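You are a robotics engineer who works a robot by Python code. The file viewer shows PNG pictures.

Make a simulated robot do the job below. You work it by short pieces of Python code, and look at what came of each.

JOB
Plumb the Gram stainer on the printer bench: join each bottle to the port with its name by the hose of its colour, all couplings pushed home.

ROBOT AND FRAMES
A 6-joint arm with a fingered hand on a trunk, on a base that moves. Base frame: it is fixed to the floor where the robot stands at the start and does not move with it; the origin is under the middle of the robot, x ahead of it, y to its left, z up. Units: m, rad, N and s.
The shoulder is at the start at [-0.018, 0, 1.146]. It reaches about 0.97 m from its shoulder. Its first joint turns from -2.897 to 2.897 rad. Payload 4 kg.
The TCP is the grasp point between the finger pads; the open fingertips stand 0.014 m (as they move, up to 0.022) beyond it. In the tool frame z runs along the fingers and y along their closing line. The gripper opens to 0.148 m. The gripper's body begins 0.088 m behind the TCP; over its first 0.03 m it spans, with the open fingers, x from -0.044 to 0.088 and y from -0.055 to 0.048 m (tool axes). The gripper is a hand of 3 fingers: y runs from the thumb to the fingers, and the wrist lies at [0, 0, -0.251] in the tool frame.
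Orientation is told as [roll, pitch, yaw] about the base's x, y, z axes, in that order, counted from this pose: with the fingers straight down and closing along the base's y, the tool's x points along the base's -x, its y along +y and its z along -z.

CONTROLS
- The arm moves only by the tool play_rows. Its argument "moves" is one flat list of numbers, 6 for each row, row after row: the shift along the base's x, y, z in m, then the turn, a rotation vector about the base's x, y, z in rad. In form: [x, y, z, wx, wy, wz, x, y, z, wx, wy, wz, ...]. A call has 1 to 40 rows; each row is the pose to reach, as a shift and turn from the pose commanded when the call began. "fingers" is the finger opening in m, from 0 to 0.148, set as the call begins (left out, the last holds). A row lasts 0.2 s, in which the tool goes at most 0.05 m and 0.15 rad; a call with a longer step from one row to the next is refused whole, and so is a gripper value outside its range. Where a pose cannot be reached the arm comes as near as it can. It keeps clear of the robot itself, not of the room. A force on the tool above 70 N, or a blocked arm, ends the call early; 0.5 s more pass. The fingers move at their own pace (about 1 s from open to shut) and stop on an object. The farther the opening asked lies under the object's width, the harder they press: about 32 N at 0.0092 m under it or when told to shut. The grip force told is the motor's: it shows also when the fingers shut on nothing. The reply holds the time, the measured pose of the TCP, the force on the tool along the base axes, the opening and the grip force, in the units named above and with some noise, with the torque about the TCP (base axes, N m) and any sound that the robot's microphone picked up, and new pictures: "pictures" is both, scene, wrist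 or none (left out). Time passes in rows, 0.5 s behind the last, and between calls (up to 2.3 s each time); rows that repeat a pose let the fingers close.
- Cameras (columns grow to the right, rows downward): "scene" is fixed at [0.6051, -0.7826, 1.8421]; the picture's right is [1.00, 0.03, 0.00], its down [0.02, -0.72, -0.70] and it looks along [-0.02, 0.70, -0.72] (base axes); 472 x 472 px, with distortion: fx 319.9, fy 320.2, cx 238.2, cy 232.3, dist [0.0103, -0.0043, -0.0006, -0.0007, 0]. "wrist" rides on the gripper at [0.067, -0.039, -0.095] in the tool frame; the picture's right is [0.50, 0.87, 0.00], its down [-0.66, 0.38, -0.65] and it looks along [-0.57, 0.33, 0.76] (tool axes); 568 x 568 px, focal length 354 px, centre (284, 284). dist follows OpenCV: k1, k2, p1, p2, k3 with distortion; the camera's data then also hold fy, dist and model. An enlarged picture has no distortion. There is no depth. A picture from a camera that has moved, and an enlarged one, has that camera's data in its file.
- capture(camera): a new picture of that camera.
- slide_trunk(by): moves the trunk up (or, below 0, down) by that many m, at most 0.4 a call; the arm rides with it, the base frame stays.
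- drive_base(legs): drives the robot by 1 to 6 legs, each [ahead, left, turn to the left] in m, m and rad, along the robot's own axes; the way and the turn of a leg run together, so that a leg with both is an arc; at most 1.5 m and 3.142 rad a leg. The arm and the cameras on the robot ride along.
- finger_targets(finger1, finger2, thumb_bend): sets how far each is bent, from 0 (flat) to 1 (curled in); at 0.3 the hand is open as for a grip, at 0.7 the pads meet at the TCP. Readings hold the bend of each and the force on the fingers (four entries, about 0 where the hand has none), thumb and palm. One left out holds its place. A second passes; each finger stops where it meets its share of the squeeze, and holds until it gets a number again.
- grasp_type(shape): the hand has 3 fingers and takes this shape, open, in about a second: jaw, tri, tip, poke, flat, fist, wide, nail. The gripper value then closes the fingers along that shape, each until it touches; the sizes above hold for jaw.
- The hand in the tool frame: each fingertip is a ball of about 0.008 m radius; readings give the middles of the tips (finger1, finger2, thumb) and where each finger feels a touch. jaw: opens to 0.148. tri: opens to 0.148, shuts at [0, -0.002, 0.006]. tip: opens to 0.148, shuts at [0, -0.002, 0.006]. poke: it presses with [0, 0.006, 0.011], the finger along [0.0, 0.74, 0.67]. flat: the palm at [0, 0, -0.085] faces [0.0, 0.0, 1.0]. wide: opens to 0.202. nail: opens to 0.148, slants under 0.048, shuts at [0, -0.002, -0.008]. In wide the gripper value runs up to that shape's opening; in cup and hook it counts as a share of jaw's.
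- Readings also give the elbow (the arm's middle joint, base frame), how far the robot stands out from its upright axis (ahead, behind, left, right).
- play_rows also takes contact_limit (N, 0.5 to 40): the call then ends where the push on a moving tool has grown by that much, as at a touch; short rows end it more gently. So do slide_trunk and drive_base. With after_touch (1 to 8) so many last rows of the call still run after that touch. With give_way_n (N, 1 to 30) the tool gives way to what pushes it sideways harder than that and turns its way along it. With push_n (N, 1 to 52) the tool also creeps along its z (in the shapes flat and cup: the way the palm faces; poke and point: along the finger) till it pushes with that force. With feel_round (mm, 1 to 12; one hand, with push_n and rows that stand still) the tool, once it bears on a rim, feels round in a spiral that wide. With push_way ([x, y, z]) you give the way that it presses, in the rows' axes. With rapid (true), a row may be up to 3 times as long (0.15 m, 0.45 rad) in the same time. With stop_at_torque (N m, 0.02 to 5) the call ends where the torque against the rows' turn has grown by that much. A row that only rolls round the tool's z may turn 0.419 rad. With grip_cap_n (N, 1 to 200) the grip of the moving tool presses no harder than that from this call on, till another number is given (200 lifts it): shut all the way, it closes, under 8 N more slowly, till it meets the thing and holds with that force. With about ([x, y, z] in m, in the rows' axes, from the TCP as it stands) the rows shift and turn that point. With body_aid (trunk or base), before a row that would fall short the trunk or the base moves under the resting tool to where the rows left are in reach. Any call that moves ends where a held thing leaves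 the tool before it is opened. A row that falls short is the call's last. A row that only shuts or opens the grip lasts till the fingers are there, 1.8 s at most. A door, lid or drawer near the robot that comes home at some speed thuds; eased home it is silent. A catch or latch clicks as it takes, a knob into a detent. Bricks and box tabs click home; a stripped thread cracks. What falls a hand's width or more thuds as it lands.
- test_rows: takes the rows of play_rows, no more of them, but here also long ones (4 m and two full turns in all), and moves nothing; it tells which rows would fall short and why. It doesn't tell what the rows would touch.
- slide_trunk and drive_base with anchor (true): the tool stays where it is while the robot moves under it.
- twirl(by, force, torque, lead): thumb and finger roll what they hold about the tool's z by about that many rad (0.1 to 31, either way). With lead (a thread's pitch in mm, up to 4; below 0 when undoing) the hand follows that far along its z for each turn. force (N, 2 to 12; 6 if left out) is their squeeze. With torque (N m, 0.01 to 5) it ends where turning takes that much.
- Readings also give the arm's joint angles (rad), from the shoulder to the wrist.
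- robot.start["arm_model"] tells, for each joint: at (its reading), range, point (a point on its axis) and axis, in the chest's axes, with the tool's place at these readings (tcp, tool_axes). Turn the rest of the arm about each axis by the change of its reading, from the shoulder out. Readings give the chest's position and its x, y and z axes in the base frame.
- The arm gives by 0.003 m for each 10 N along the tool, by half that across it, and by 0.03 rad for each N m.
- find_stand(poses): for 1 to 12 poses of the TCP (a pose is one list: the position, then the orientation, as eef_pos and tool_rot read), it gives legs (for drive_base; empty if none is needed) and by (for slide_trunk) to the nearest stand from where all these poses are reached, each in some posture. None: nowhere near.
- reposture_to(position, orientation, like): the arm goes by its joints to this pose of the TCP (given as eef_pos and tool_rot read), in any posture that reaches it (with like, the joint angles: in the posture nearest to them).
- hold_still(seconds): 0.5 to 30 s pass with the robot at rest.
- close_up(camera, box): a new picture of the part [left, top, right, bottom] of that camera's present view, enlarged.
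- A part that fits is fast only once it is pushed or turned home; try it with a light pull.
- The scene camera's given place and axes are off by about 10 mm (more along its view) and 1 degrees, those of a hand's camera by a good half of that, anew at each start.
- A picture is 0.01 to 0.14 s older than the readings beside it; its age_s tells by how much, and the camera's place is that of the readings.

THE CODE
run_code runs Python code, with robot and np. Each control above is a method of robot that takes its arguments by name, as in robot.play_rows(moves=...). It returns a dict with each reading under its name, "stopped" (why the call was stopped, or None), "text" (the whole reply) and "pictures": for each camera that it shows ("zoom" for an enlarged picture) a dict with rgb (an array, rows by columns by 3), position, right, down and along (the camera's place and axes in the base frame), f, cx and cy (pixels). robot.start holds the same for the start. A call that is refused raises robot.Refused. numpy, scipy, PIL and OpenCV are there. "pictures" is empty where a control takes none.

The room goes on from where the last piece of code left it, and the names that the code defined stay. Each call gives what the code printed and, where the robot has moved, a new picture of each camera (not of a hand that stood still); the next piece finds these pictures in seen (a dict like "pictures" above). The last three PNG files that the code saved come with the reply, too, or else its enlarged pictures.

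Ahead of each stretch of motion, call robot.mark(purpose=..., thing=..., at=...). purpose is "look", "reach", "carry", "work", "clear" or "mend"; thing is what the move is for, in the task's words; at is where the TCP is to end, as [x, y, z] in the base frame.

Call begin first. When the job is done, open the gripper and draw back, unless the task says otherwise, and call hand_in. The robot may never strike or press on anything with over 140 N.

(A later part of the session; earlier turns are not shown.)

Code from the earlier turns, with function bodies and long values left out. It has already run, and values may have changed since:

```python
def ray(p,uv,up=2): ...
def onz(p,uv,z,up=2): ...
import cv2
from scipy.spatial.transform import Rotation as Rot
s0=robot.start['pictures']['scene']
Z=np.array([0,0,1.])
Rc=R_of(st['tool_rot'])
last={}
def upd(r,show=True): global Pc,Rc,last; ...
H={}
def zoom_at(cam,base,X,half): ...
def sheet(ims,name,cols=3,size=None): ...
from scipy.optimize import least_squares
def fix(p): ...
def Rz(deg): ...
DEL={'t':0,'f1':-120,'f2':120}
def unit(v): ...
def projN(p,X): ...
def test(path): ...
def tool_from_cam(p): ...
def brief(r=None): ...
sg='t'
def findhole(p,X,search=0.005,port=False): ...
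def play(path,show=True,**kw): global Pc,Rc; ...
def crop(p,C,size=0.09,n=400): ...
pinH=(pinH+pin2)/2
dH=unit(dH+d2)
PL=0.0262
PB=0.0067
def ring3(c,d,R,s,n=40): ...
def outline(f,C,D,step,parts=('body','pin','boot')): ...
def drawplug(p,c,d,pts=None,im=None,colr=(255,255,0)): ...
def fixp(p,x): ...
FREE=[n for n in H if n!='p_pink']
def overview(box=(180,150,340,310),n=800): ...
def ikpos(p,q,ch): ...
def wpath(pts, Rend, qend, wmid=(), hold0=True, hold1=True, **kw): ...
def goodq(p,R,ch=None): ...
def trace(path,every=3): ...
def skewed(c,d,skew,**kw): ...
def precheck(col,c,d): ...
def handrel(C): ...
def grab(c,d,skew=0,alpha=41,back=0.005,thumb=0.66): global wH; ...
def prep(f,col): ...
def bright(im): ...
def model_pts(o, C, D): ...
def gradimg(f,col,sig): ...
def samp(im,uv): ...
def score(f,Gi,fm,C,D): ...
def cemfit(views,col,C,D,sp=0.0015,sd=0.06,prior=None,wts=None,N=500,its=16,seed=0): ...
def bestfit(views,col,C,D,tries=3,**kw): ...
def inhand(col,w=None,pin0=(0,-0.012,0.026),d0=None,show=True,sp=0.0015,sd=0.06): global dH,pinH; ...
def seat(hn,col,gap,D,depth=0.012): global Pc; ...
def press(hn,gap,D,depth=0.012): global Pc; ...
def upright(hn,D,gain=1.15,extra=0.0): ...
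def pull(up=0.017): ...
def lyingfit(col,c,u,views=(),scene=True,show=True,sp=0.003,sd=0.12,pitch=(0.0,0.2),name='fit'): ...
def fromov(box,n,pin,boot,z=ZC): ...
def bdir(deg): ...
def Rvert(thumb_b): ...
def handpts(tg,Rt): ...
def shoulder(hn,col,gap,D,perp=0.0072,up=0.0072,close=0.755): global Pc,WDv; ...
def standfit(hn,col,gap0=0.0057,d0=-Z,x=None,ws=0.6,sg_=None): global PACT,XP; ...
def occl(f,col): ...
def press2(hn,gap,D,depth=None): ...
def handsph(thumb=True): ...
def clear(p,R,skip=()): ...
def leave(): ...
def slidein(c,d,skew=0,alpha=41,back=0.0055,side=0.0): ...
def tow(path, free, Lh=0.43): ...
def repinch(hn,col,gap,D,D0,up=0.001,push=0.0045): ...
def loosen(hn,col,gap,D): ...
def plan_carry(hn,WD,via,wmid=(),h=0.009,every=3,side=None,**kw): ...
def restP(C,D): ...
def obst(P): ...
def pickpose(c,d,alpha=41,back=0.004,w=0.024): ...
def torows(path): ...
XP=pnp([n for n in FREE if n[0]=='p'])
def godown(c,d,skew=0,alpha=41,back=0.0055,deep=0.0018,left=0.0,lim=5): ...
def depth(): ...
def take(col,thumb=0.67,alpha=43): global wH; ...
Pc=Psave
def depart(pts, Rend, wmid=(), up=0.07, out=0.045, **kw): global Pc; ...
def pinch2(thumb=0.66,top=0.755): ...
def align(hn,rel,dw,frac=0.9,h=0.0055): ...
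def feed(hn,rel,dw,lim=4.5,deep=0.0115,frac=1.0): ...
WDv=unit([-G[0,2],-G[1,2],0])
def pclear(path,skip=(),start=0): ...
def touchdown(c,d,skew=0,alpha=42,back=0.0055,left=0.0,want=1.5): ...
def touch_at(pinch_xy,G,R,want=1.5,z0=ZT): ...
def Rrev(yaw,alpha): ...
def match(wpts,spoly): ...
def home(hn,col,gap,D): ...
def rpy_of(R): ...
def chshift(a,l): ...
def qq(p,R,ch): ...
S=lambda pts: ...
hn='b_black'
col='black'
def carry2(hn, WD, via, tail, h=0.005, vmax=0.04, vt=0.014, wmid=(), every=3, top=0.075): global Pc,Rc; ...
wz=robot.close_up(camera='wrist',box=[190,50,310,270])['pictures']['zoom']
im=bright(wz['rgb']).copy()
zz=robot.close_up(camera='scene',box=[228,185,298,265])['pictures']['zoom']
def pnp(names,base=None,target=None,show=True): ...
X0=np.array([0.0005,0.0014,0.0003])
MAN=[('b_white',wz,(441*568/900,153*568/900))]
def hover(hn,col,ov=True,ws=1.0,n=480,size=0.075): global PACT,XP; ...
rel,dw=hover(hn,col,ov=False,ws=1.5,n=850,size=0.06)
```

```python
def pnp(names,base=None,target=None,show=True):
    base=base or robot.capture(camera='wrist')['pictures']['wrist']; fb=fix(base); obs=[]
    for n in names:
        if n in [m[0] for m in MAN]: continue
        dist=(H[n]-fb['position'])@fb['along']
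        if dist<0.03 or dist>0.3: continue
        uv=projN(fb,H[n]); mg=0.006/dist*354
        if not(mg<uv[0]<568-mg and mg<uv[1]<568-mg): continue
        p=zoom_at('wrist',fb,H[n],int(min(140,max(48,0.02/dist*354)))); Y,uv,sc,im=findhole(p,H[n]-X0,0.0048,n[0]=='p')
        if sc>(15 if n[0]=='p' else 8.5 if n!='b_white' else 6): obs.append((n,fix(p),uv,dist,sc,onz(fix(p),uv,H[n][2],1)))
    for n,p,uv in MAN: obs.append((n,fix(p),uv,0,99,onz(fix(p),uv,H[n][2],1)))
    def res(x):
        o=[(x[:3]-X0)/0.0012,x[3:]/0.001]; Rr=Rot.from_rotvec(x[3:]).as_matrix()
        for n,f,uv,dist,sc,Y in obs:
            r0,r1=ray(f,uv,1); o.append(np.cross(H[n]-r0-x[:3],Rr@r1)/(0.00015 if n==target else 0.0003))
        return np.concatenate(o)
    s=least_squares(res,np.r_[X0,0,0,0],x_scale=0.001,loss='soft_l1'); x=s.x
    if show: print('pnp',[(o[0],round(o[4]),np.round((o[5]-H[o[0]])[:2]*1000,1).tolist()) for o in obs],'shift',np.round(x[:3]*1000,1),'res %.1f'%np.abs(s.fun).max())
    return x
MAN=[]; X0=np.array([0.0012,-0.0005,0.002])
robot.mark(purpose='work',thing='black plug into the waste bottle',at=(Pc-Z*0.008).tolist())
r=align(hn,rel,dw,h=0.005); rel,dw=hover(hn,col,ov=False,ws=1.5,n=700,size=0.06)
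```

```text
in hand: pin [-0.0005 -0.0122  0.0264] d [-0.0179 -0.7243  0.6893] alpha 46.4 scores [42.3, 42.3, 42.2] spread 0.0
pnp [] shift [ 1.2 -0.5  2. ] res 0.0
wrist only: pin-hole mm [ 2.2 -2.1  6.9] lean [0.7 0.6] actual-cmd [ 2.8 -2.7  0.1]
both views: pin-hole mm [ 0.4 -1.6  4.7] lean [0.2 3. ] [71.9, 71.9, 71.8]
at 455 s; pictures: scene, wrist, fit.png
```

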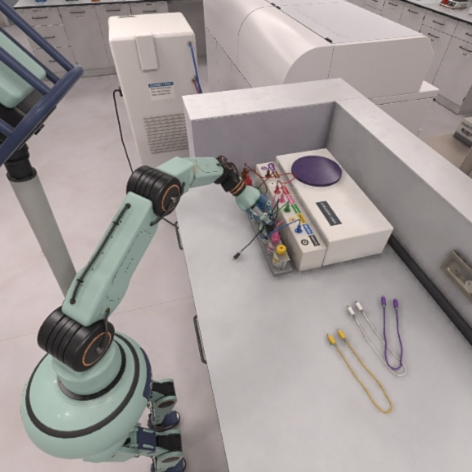

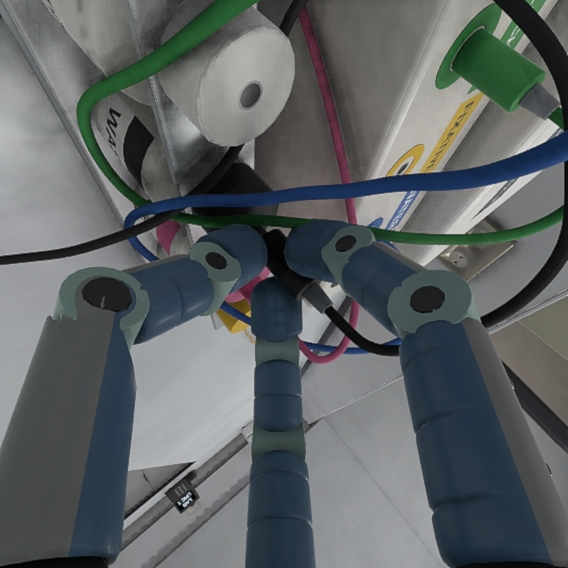

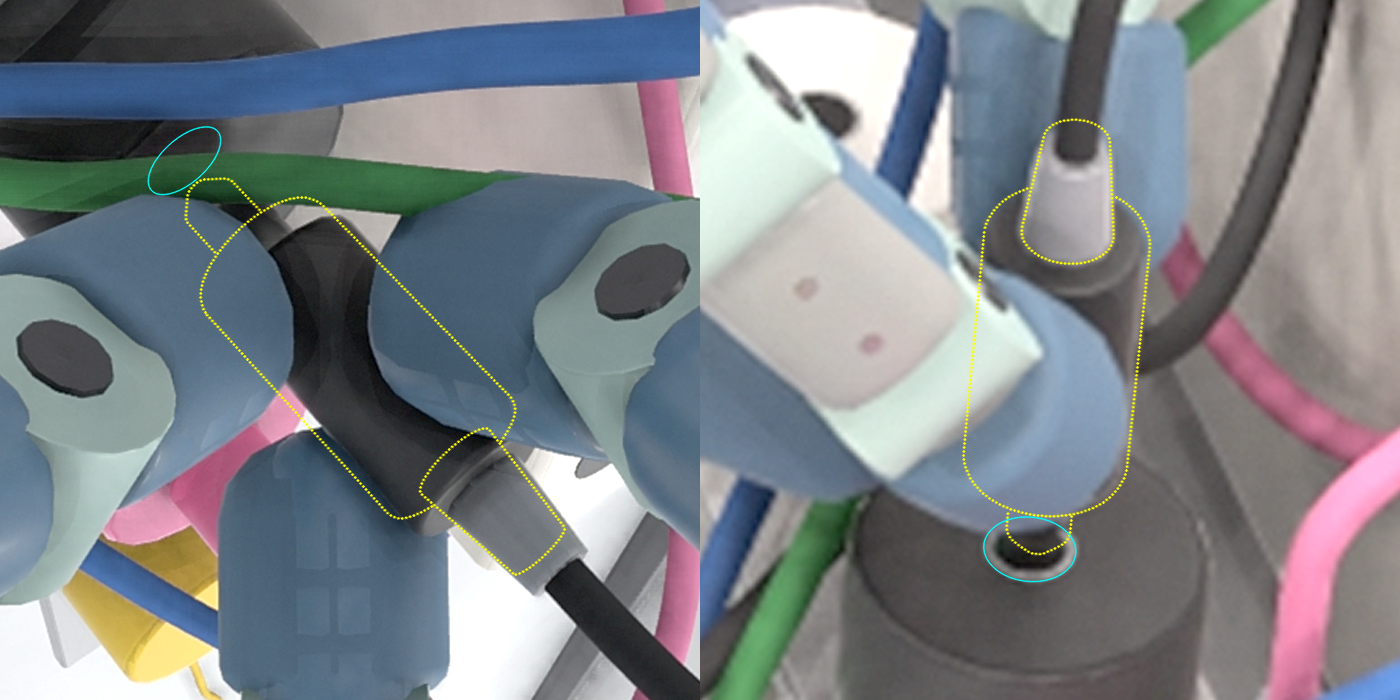

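```python
base=robot.capture(camera='wrist')['pictures']['wrist']; fb=fix(base); n='b_white'; dist=(H[n]-fb['position'])@fb['along']; print(dist,projN(fb,H[n]))
p=zoom_at('wrist',fb,H[n],int(min(140,max(48,0.02/dist*354)))); Y,uv,sc,im=findhole(p,H[n],0.007,False); print(sc,(Y-H[n])*1000)
sheet([p['rgb'],im],'fit',2,560)
```

```text
0.09109223533299043 [248.1579  88.7449]
8.790389060974121 [ 1.45 -1.95  0.  ]
at 455 s; pictures: fit.png
```

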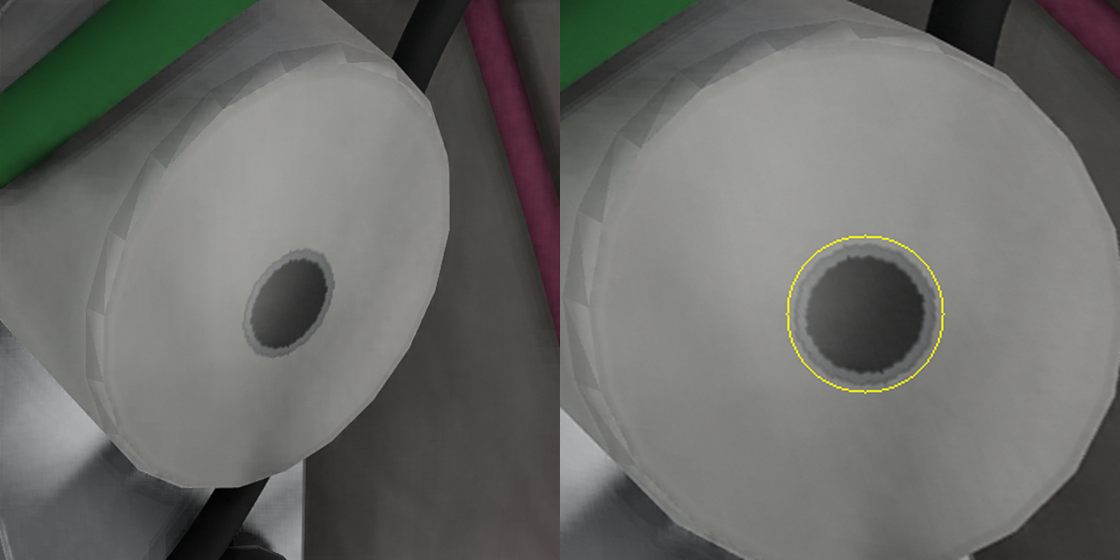

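```python
def pnp(names,base=None,target=None,show=True,trust=0.0):
    base=base or robot.capture(camera='wrist')['pictures']['wrist']; fb=fix(base); obs=[]
    X0=trust*(Pc-tool_from_cam(base)[0])
    for n in names:
        if n in [m[0] for m in MAN]: continue
        dist=(H[n]-fb['position'])@fb['along']
        if dist<0.03 or dist>0.3: continue
        uv=projN(fb,H[n]); mg=0.006/dist*354
        if not(mg<uv[0]<568-mg and mg<uv[1]<568-mg): continue
        p=zoom_at('wrist',fb,H[n],int(min(140,max(48,0.022/dist*354)))); Y,uv,sc,im=findhole(p,H[n],0.006,n[0]=='p')
        if sc>(15 if n[0]=='p' else 8.5 if n!='b_white' else 6.5): obs.append((n,fix(p),uv,dist,sc,Y))
    for n,p,uv in MAN: obs.append((n,fix(p),uv,0,99,onz(fix(p),uv,H[n][2],1)))
    def res(x):
        o=[(x[:3]-X0)/0.0012,x[3:]/0.001]; Rr=Rot.from_rotvec(x[3:]).as_matrix()
        for n,f,uv,dist,sc,Y in obs:
            r0,r1=ray(f,uv,1); o.append(np.cross(H[n]-r0-x[:3],Rr@r1)/(0.00015 if n==target else 0.0003))
        return np.concatenate(o)
    s=least_squares(res,np.r_[X0,0,0,0],x_scale=0.001,loss='soft_l1'); x=s.x
    if show: print('pnp',[(o[0],round(o[4]),np.round((o[5]-H[o[0]])[:2]*1000,1).tolist()) for o in obs],'prior',np.round(X0*1000,1),'shift',np.round(x[:3]*1000,1),'res %.1f'%np.abs(s.fun).max())
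    return x
def hover(hn,col,ov=True,ws=1.3,n=560,size=0.07):
    global PACT,XP
    X=H[hn]; wz=robot.close_up(camera='wrist',box=[190,170,390,370])['pictures']['zoom']
    inhand(col,w=wz,pin0=pinH,d0=dH,show=False,sp=0.001)
    x=pnp(FREE,target=hn,trust=0.6); XP=x; sz=zoom_at('scene',fix(s0),X+Z*0.025,20)
    fw,fs_=fixp(wz,x),fix(sz); Pt,Rt_=tool_from_cam(wz); PACT=Pt+x[:3]; G=Rot.from_rotvec(x[3:]).as_matrix()@Rt_@Rz(-DEL[sg])
    pin=PACT+G@pinH; D0=G@dH; C0=pin-D0*(PL/2+PB); e=unit(C0-fw['position'])
    print('wrist only: pin-hole mm',np.round((pin-X)*1000,1),'lean',np.round(np.degrees(-D0[:2]),1),'actual-cmd',np.round((PACT-Pc)*1000,1))
    def pr(C,D):
        v=C-C0; t=v@e; return 0.5*(t/0.0018)**2+0.5*(np.linalg.norm(v-t[:,None]*e,axis=1)/0.001)**2+0.5*(np.linalg.norm(D-D0,axis=1)/0.04)**2
    C,D,sc,spread=bestfit([fw,fs_],col,C0,D0,wts=[1,ws],sp=0.0015,sd=0.03,prior=pr,tries=2)
    pin=C+D*(PL/2+PB); print('both views: pin-hole mm',np.round((pin-X)*1000,1),'lean',np.round(np.degrees(-D[:2]),1),sc)
    ims=[]
    for f in (fw,fs_):
        q=crop(f,X+Z*0.024,size,n); q['rgb']=bright(q['rgb']); im=drawplug(q,C,D)
        cv2.polylines(im,[np.round((projN(q,ring3(X,Z,0.004,0))-0.5)*16).astype(np.int32)],True,(0,255,255),1,cv2.LINE_AA,4); ims.append(im)
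    sheet(ims+([overview(n=n)] if ov else []),'fit',3 if ov else 2); return pin-X,D
rel,dw=hover(hn,col,ov=False,n=700,size=0.06)
```

```text
in hand: pin [-0.0006 -0.0122  0.0265] d [-0.0182 -0.7236  0.6899] alpha 46.4 scores [42.6, 42.5, 42.5] spread 0.2
pnp [('b_white', 9, [1.4, -2.0])] prior [-0.9  1.3  1.2] shift [-1.4  1.9  0.1] res 0.9
wrist only: pin-hole mm [-0.4  0.3  4.9] lean [0.6 0.6] actual-cmd [ 0.1 -0.3 -1.9]
both views: pin-hole mm [ 0.4 -0.8  4.7] lean [0.1 1.4] [91.0, 91.0]
at 455 s; pictures: fit.png
```

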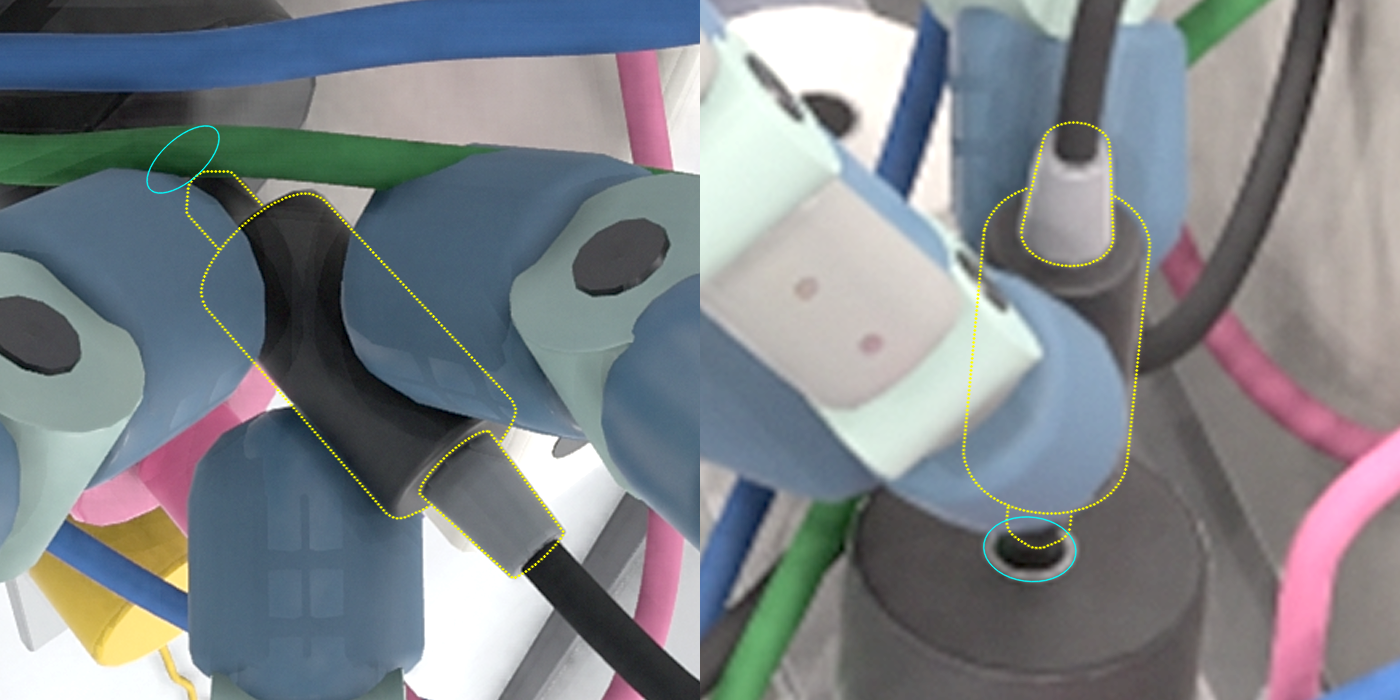

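```python
base=feed(hn,rel*np.array([0.7,0.7,1]),dw,frac=0.7,lim=4.2); brief(); gap,D=standfit(hn,col)
```

```text
fed: ball centre 3.0 mm below the mouth F [0.6, -0.7, 1.4] ff [6.3, 6.2, 0.0, 0.1, 0.0, 0.0] stop stopped in row 8: the force on the tool changed by None
 bend [0.67, 0.66, 0.66] ff [6.3, 6.2, 0.0, 0.1, 0.0, 0.0] tq [-0.01, 0.01, 0.02] 
 tips(grip) [[0.0116, 0.0041, 0.0073], [-0.0113, 0.0044, 0.0086], [-0.0003, -0.0153, 0.0052]]
 touch(grip) [[0.0067, 0.0051, 0.0078], [-0.0066, 0.0056, 0.0085], None]
  ["stopped in row 8: the force on the tool changed by as much as was asked; the commanded pose now lies on the row's line, as far along as the tool got"]
pnp [('b_white', 11, [-2.9, 0.3])] prior [0. 0. 0.] shift [1.7 0.4 1. ] res 1.4
gap 5.7 mm lean deg (x,y) [-1.1  2.3] axis off [ 0.5 -0.5  0. ] scores [59.6, 59.6] actual-cmd [ 1.6 -1.5 -1.4]
at 457 s; pictures: scene, wrist, fit.png
```

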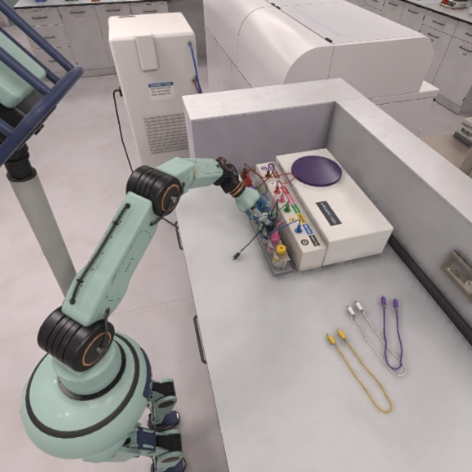

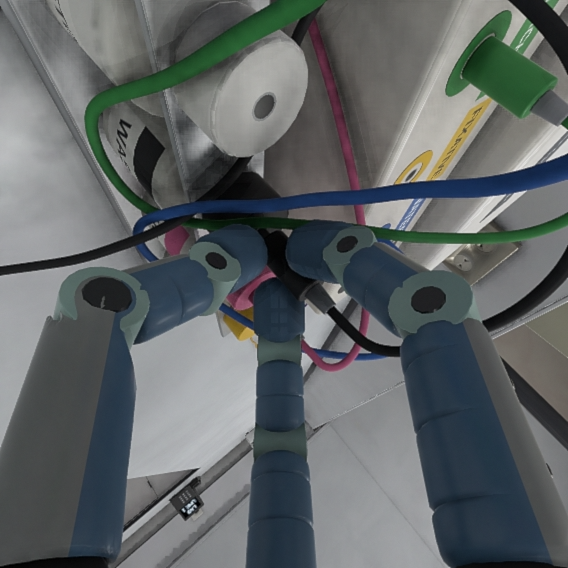

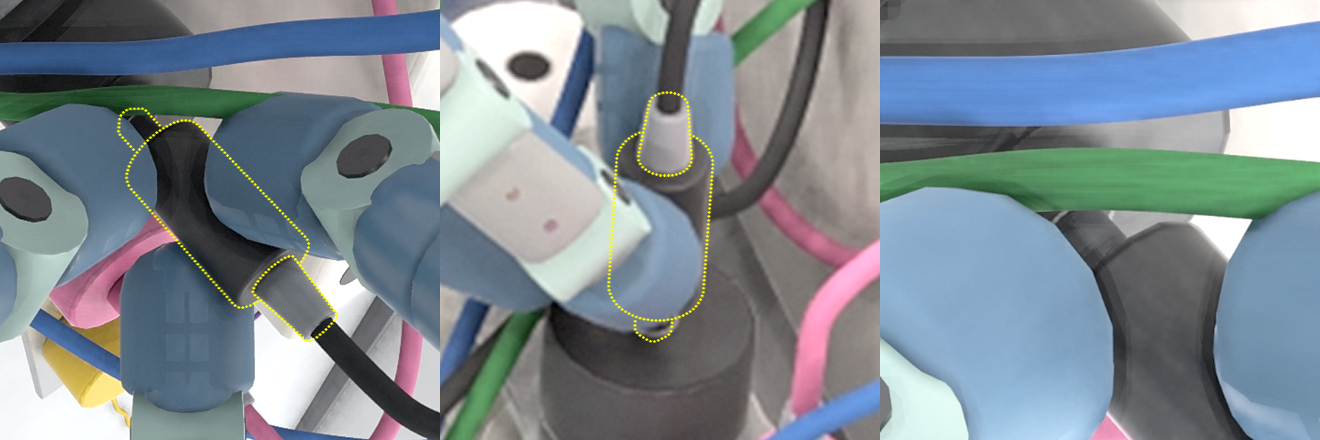

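```python
good,gap,D=loosen(hn,col,gap,D); print(good)
```

```text
loose: F [-0.5, 0.7, -0.9] ff [0.0, 0.0]
pnp [('b_white', 13, [-2.8, 0.3])] prior [-0.  0.  0.] shift [1.6 0.4 1. ] res 1.3
gap 5.7 mm lean deg (x,y) [-2.3  0.8] axis off [ 0.8 -1.   0. ] scores [72.0, 72.0] actual-cmd [ 1.7 -1.5 -1.7]
True
at 458 s; pictures: scene, wrist, fit.png
```

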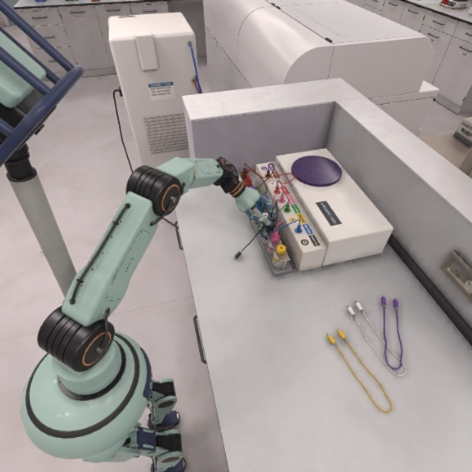

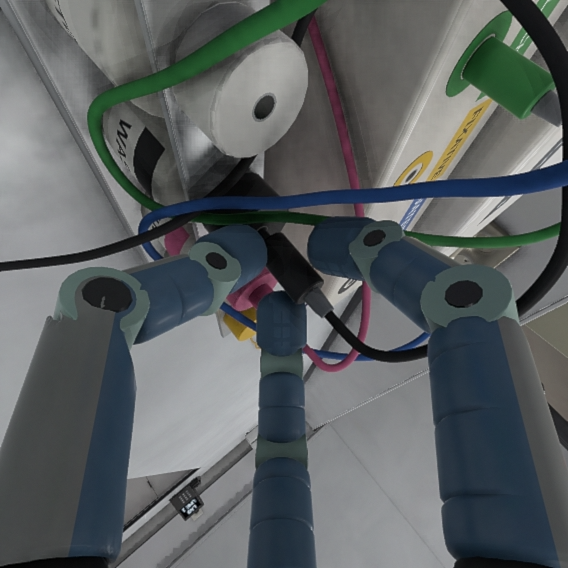

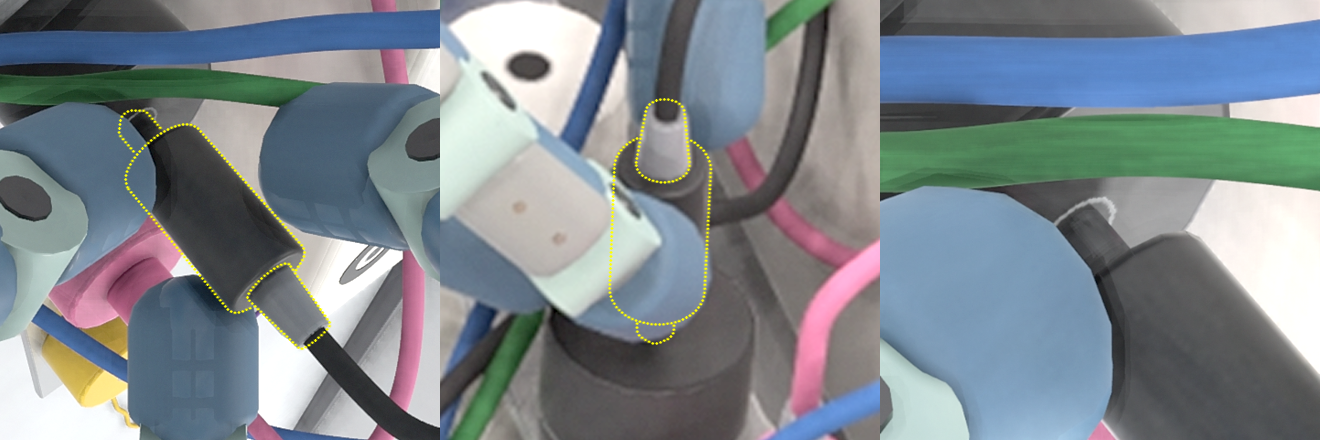

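```python
gap,D=shoulder(hn,col,gap,D)
```

```text
on the shoulder: F [0.1, -0.7, 2.3] ff [6.9, 7.3] [[0.0092, 0.0023, 0.0034], [-0.0067, 0.0017, 0.0018]]
pnp [('p_yellow', 19, [-4.8, 1.9])] prior [0. 0. 0.] shift [0.6 0.2 1.7] res 1.5
gap 6.2 mm lean deg (x,y) [-12.    5.2] axis off [-0.2 -0.4  0. ] scores [48.0, 47.9] actual-cmd [-0.  -0.2 -0.9]
at 460 s; pictures: scene, wrist, fit.png
```

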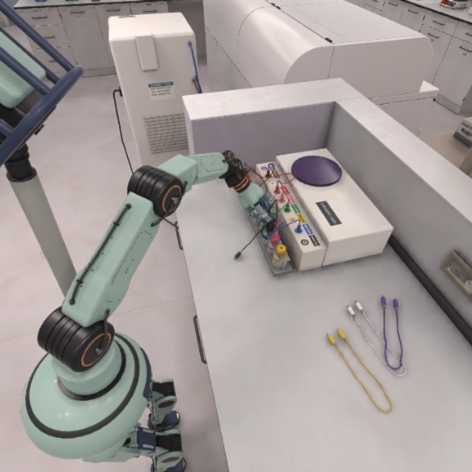

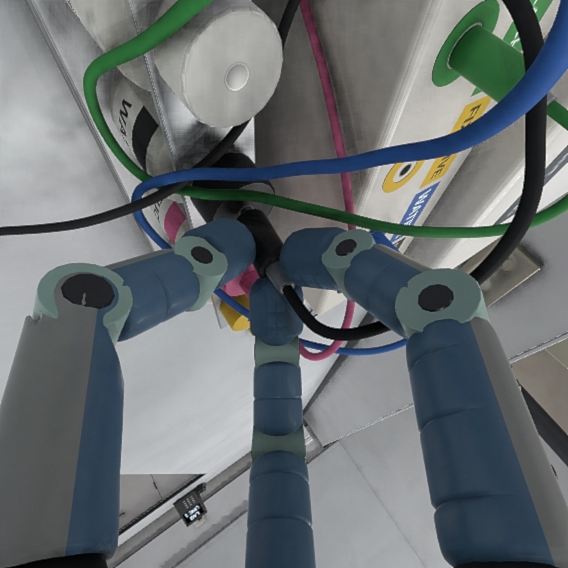

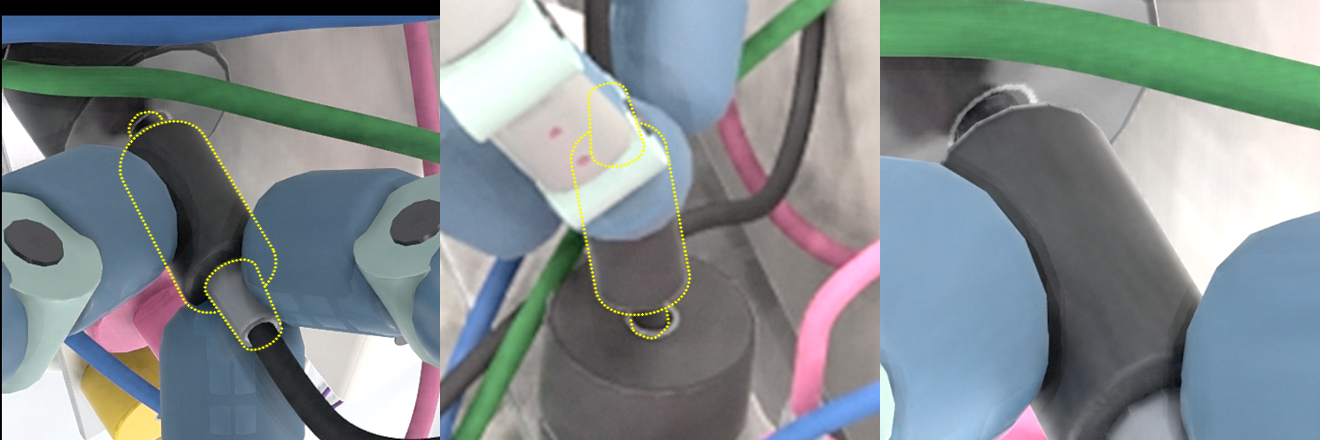

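```python
robot.mark(purpose='mend',thing='black plug in the waste bottle',at=Pc.tolist())
r=upd(robot.finger_targets(finger1=0.65,finger2=0.65),False); print(r['force'],r['finger forces'])
gap,D=standfit(hn,col,gap,D)
```

```text
[0.5, 1.0, 0.3] [0.1, 0.1, 0.0, 0.1, 0.0, 0.0]
pnp [('p_yellow', 20, [-2.0, 0.4])] prior [0. 0. 0.] shift [0.4 0.3 0.6] res 0.5
gap 6.7 mm lean deg (x,y) [-9.2  4.5] axis off [ 0.  -0.5  0. ] scores [61.8, 61.8] actual-cmd [-0.  -0.  -1.8]
at 461 s; pictures: scene, wrist, fit.png
```

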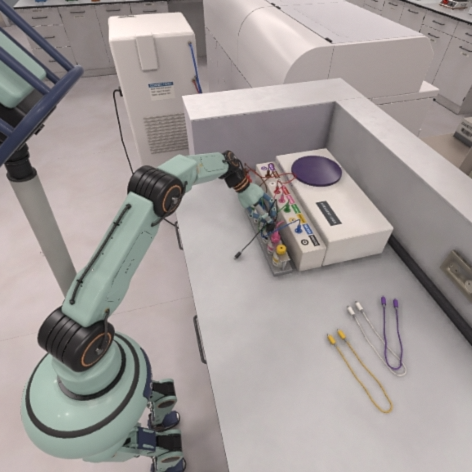

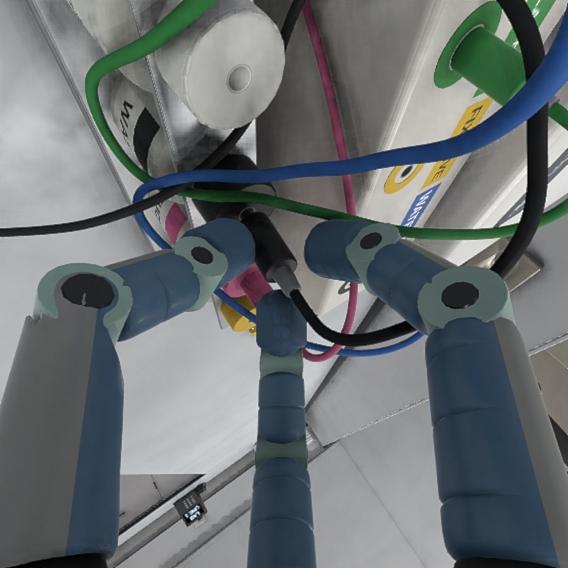

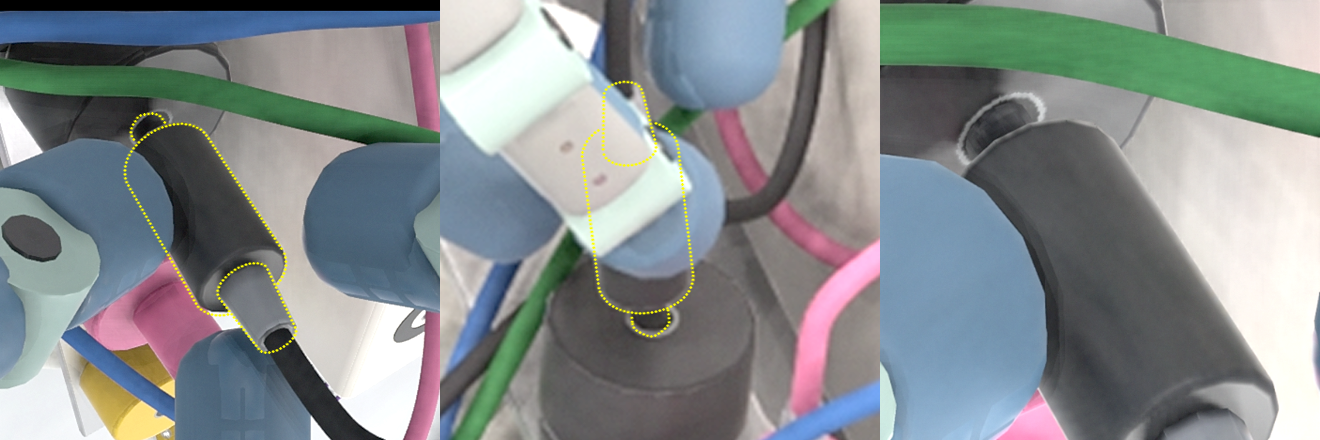

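```python
gap,D=shoulder(hn,col,gap,D,perp=0.0092,up=0.0075)
```

```text
on the shoulder: F [-0.4, -0.6, 0.5] ff [5.0, 5.4] [[0.0069, 0.001, 0.0029], [-0.0078, 0.0023, 0.0036]]
pnp [('p_yellow', 20, [-3.0, 2.0])] prior [ 0. -0.  0.] shift [ 0.1 -0.6  1.2] res 1.0
gap 5.8 mm lean deg (x,y) [-19.7  19.5] axis off [-0.   0.4 -0.2] scores [28.0, 26.4] actual-cmd [-1.4 -0.1 -0.6]
at 463 s; pictures: scene, wrist, fit.png
```

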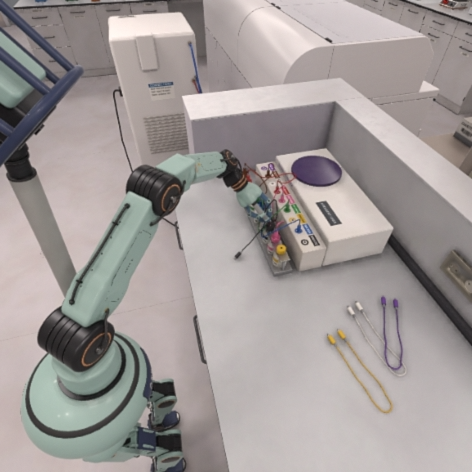

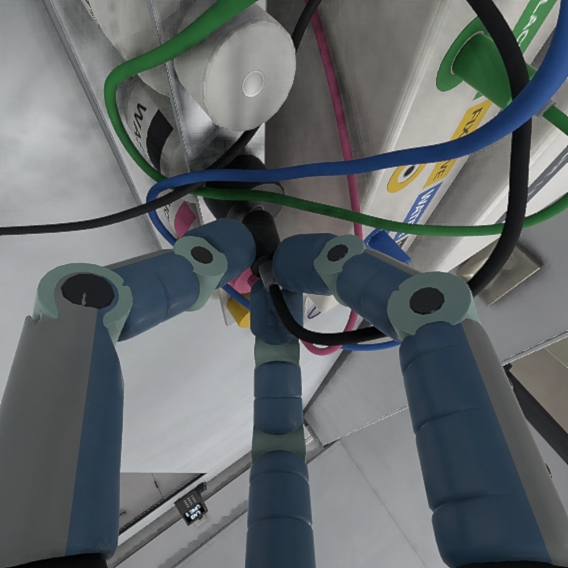

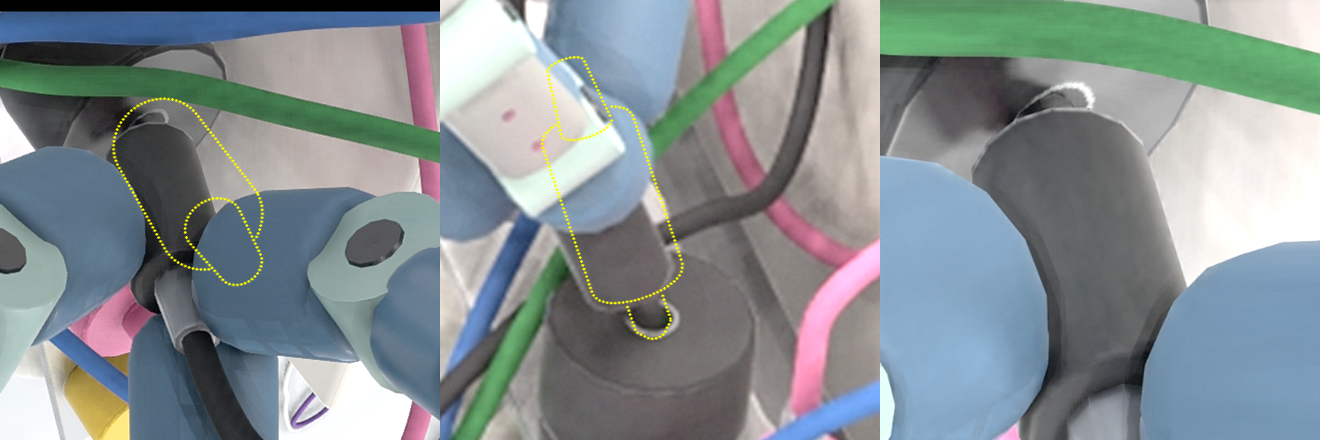

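```python
best=None
for lx,ly in ((-0.35,0.05),(-0.45,0.1),(-0.4,0.2)):
    g_,D_=standfit(hn,col,0.0065,unit([-lx,-ly,-1]),x=XP,ws=0.4)
gap,D=g_,D_
wz=robot.close_up(camera='wrist',box=[190,170,390,370])['pictures']['zoom']; Pt,Rt_=tool_from_cam(wz); Pt=Pt+XP[:3]
top=H[hn]-D*(gap+PL); print('top rel hole',np.round((top-H[hn])*1000,1),'WD',WDv,'PL,PB',PL,PB)
sd=np.cross(Z,WDv)
for t in last['fingertips']:
    q=Pt+Rt_@np.array(t); v=q-top; print('tip rel top: along axis up %.1f, toward robot %.1f, side %.1f'%(-v@D*1000,v@unit(WDv-D*(WDv@D))*1000,v@sd*1000),' rel hole w,s,z',np.round(np.array([(q-H[hn])@WDv,(q-H[hn])@sd,(q-H[hn])[2]])*1000,1))
brief()
```

```text
gap 6.4 mm lean deg (x,y) [-23.7   4. ] axis off [-0.4 -0.8 -0.1] scores [42.3, 41.9] actual-cmd [-1.4 -0.1 -0.6]
gap 7.8 mm lean deg (x,y) [-24.1   5.2] axis off [-0.8 -0.  -0.4] scores [42.4, 42.3] actual-cmd [-1.4 -0.1 -0.6]
gap 7.8 mm lean deg (x,y) [-24.    5.2] axis off [-0.8 -0.1 -0.3] scores [42.8, 42.7] actual-cmd [-1.4 -0.1 -0.6]
top rel hole [-14.2   3.1  30.7] WD [-0.9624  0.2717  0.    ] PL,PB 0.0262 0.0067
tip rel top: along axis up 5.8, toward robot -3.7, side -8.4  rel hole w,s,z [13.6 -7.4 37.7]
tip rel top: along axis up 5.7, toward robot -5.3, side 6.3  rel hole w,s,z [12.2  7.3 37.9]
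tip rel top: along axis up -2.5, toward robot 15.2, side -1.8  rel hole w,s,z [27.2 -0.9 21.9]
 bend [0.72, 0.71, 0.63] ff [5.0, 5.4, 0.0, 0.2, 0.0, 0.0] tq [-0.02, -0.01, 0.01] 
 tips(grip) [[0.0069, 0.001, 0.0029], [-0.0078, 0.0023, 0.0036], [0.0003, -0.0195, 0.0062]]
 touch(grip) [[0.0014, -0.002, 0.0035], [-0.004, -0.0014, 0.0041], None]
  ['mean force: [-0.04, -0.27, 0.55]']
at 463 s; pictures: fit.png
```

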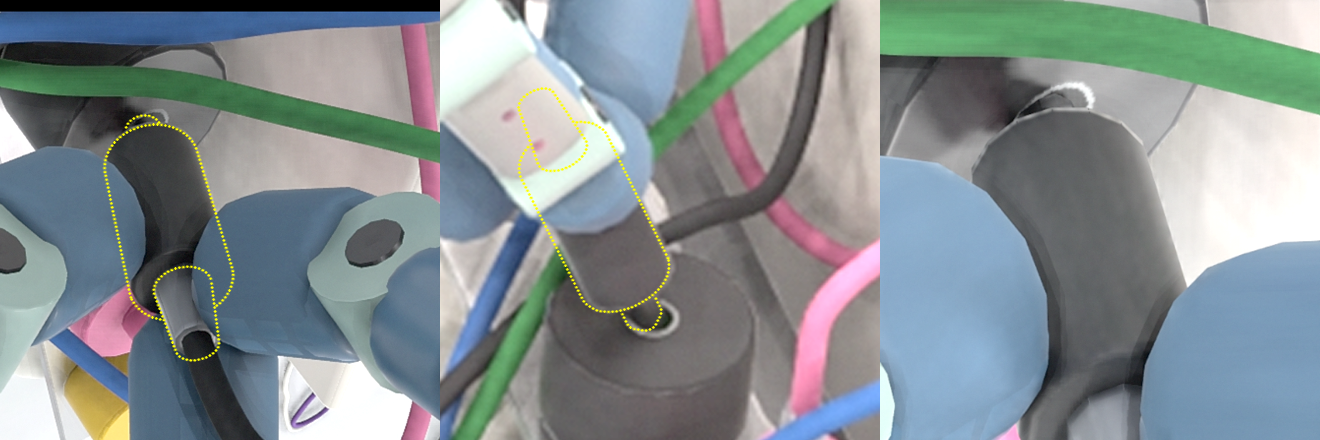

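```python
X=H[hn]; ball=X-D*(gap-PB)+np.array([-0.0008,-0.0001,0]); print(np.round((ball-X)*1000,1))
dP=PACT-Pc; ax=np.cross(D,-Z); ang=np.arcsin(np.linalg.norm(ax)); ax=unit(ax); print(np.degrees(ang),ax)
def righting(fr,down,n=5,shift=np.zeros(3)):
    out=[]
    for t in np.linspace(0,1,n+1)[1:]:
        Rr=Rot.from_rotvec(ax*ang*fr*t).as_matrix(); piv=ball+(np.r_[(X-ball)[:2],0]-Z*down)*min(1,t*2)
        out.append((piv+Rr@(PACT-ball)-dP+shift*t,Rr@Rc))
    return out
for fr in (1.0,0.8,0.6):
    pth=righting(fr,0.002); trace(pth,5); test(pth); print(clear(*pth[-1]))
sheet([overview(n=200)],'fit',1)
```

```text
[-1.2 -0.   1. ]
25.419868014540732 [ 0.2108  0.9775 -0.    ]
0 [ 0.672 -0.127  1.043] wr [ 0.55 -0.05  1.25] [-0.77  0.82  1.08 -0.75  1.14  1.65] 
4 [ 0.686 -0.134  1.043] wr [ 0.64 -0.09  1.29] [-0.64  0.92  0.76 -0.32  1.32  1.27] 
5 rows: every row is in reach
[(14, 'b_pink', [-0.03, 0.02, -0.01]), (20, 'b_black_cap', [0.0, -0.02, 0.01]), (33, 'b_pink_cap', [-0.02, 0.01, 0.01])]
0 [ 0.672 -0.127  1.043] wr [ 0.55 -0.05  1.25] [-0.78  0.81  1.09 -0.77  1.13  1.68] 
4 [ 0.682 -0.132  1.043] wr [ 0.61 -0.08  1.28] [-0.67  0.87  0.86 -0.42  1.25  1.35] 
5 rows: every row is in reach
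[(16, 'b_pink', [-0.03, 0.02, -0.0]), (19, 'b_black_cap', [0.0, -0.02, 0.01]), (33, 'b_white_cap', [0.0, -0.02, 0.01])]
0 [ 0.671 -0.126  1.042] wr [ 0.54 -0.04  1.24] [-0.78  0.81  1.11 -0.8   1.13  1.7 ] 
4 [ 0.679 -0.131  1.043] wr [ 0.59 -0.07  1.27] [-0.71  0.85  0.95 -0.53  1.19  1.45] 
5 rows: every row is in reach
[(17, 'b_black_cap', [0.0, -0.02, 0.01]), (19, 'b_pink', [-0.03, 0.02, -0.0]), (32, 'b_white_cap', [0.0, -0.02, 0.01])]
at 463 s; pictures: scene, wrist, fit.png
```

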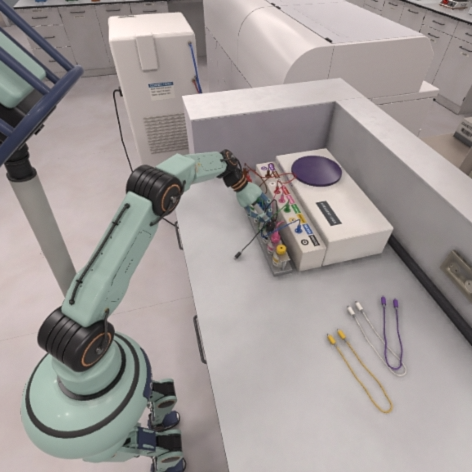

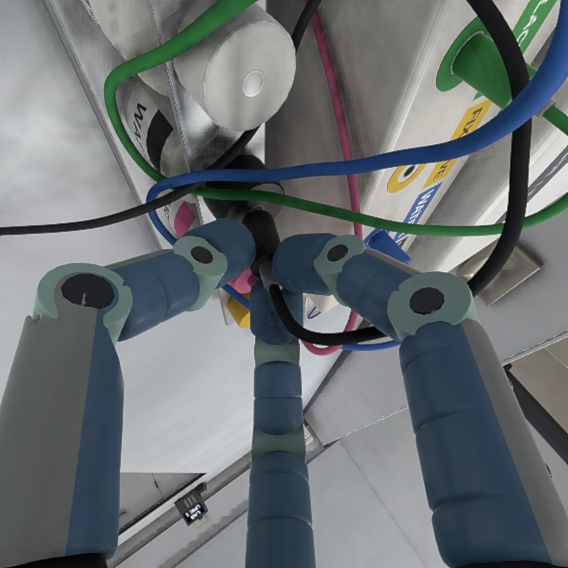

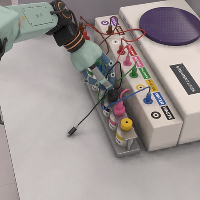

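```python
pth=righting(0.5,0.0022,n=6)
r=play(pth,contact_limit=5); brief()
gap,D=standfit(hn,col,0.0062,Rot.from_rotvec(ax*ang*0.5).as_matrix()@D,ws=0.5)
```

```text
t 463.9 stop stopped in row 2: the held thing left the tool; the commanded pose is now the measured one pos [0.6749 0.0776 1.0425] al [ 0.6677 -0.1254  1.0425] rpy [0.681, 0.002, -1.845] F [-0.2, 0.1, 0.3] w 0.0086 gf 0.6
 bend [0.73, 0.72, 0.63] ff [0.0, 0.0, 0.0, 0.0, 1.6, 0.0] tq [-0.02, -0.02, -0.02] 
 tips(grip) [[0.0039, 0.0008, 0.0017], [-0.0053, 0.0023, 0.0032], [-0.0002, -0.0221, 0.0059]]
 touch(grip) [None, None, [-0.0003, -0.0147, 0.0073]]
  ['stopped in row 2: the held thing left the tool; the commanded pose is now the measured one']
pnp [('p_yellow', 23, [-0.9, -0.3])] prior [-0.  0.  0.] shift [0.3 0.5 0.2] res 0.4
gap 6.1 mm lean deg (x,y) [-17.4  11.6] axis off [ 0.1 -0.   0. ] scores [29.0, 24.5] actual-cmd [ 0.5  0.3 -0.2]
at 464 s; pictures: scene, wrist, fit.png
```

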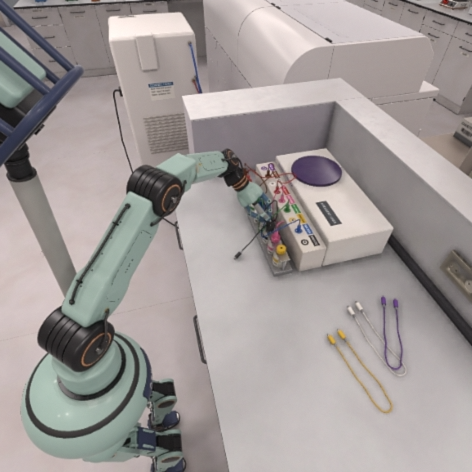

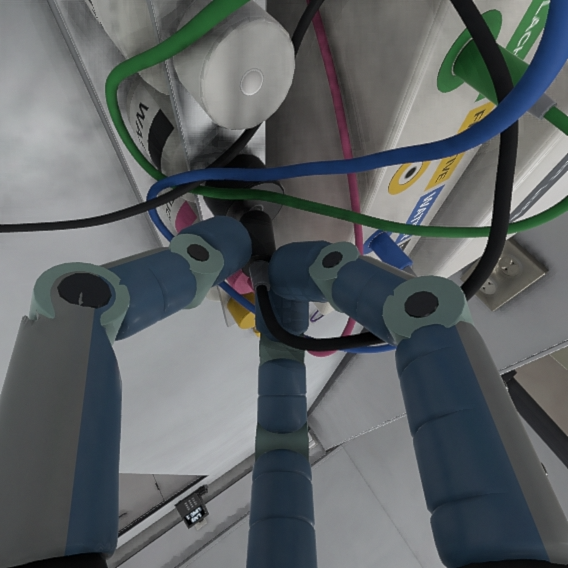

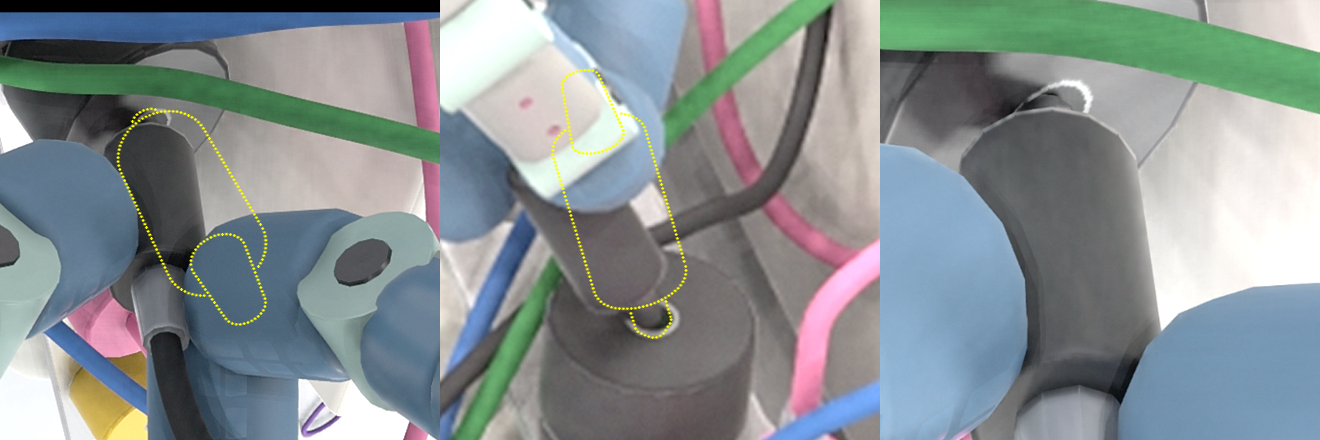

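```python
def freefit(hn,col,C0,D0,ws=0.5,sp=0.002,sd=0.08,x=None,n=600):
    global XP,PACT
    X=H[hn]; x=pnp([k for k in FREE if k!=hn]) if x is None else x; XP=x
    wz=robot.close_up(camera='wrist',box=[190,170,390,370])['pictures']['zoom']; sz=zoom_at('scene',fix(s0),X+Z*0.02,24)
    Pt,Rt_=tool_from_cam(wz); PACT=Pt+x[:3]; Ra=Rot.from_rotvec(x[3:]).as_matrix()@Rt_; fw,fs_=fixp(wz,x),fix(sz)
    C,D,sc,spread=bestfit([fw,fs_],col,C0,D0,wts=[1,ws],sp=sp,sd=sd,prior=lambda C,D:0.5*(np.linalg.norm(C-C0,axis=1)/0.004)**2,tries=3)
    ball=C+D*(PL/2+PB); top=C-D*PL/2
    print('ball-hole',np.round((ball-X)*1000,1),'lean',np.round(np.degrees(np.arcsin(-D[:2])),1),sc,'top in tool',np.round(Ra.T@(top-PACT)*1000,1),'d in tool',np.round(Ra.T@D,3))
    ims=[]
    for f in (fw,fs_):
        q=crop(f,X+Z*0.018,0.07,n); q['rgb']=bright(q['rgb']); im=drawplug(q,C,D); cv2.polylines(im,[np.round((projN(q,ring3(X,Z,0.004,0))-0.5)*16).astype(np.int32)],True,(0,255,255),1,cv2.LINE_AA,4); ims.append(im)
    sheet(ims,'fit',2); return C,D,Ra
D0=unit([0.52,-0.1,-0.85]); C,D,Ra=freefit(hn,col,H[hn]+Z*0.001-D0*(PL/2+PB),D0)
print(last['fingertips'])
```

```text
pnp [('p_yellow', 22, [-0.9, -0.3])] prior [-0.  0.  0.] shift [0.3 0.5 0.2] res 0.4
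ball-hole [ 0.5 -1.4 -1.1] lean [-29.9   2.4] [43.5, 43.5, 43.5] top in tool [-5.  -7.7  9.5] d in tool [ 0.093 -0.166  0.982]
[[0.0039, 0.0008, 0.0017], [-0.0053, 0.0023, 0.0032], [-0.0002, -0.0221, 0.0059]]
at 464 s; pictures: fit.png
```

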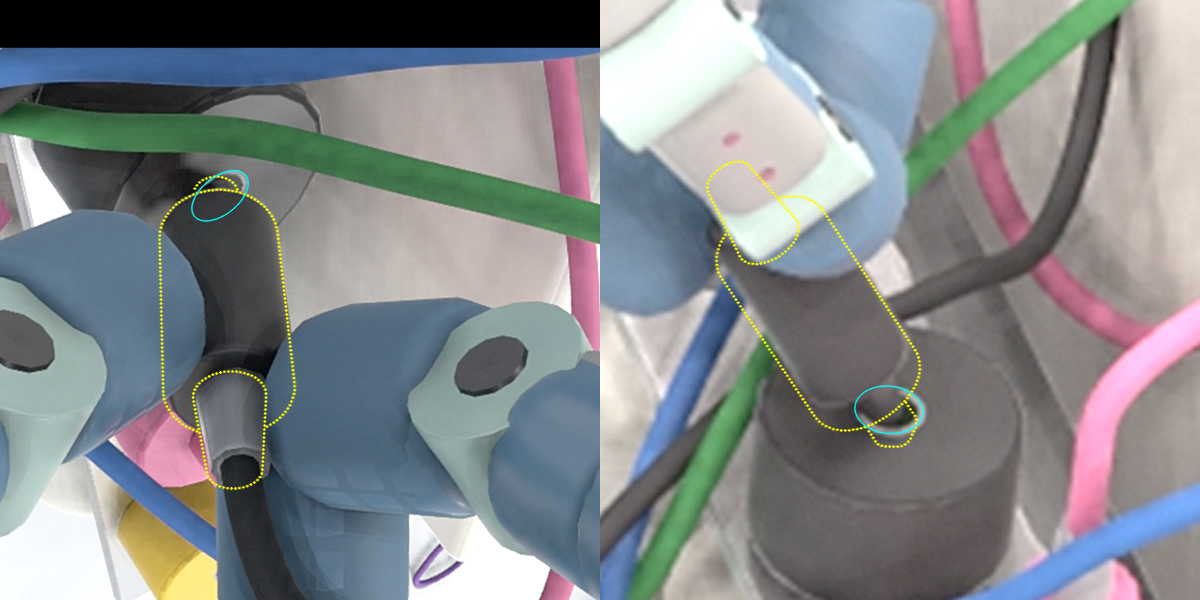

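```python
r=upd(robot.finger_targets(finger1=0.668,finger2=0.668),False); brief()
wz=robot.close_up(camera='wrist',box=[190,170,390,370])['pictures']['zoom']; w1=wz['rgb']
D0=unit([0.45,-0.1,-0.88]); C,D,Ra=freefit(hn,col,H[hn]+Z*0.0015-D0*(PL/2+PB),D0,ws=1.0,sp=0.001)
```

```text
bend [0.66, 0.65, 0.63] ff [0.0, 0.0, 0.0, 0.1, 0.1, 0.1] tq [0.0, -0.02, -0.02] 
 tips(grip) [[0.0129, 0.0083, 0.0055], [-0.0146, 0.0082, 0.0061], [-0.0002, -0.0201, 0.0057]]
  ['mean force: [-0.7, -0.07, 0.18]']
pnp [('p_yellow', 21, [-1.0, -0.3])] prior [-0.  0.  0.] shift [0.3 0.5 0.2] res 0.4
ball-hole [-1.  -0.3  1.1] lean [-21.3   2.4] [65.0, 65.0, 64.9] top in tool [-3.1 -2.9  7.5] d in tool [ 0.056 -0.307  0.95 ]
at 465 s; pictures: scene, wrist, fit.png
```

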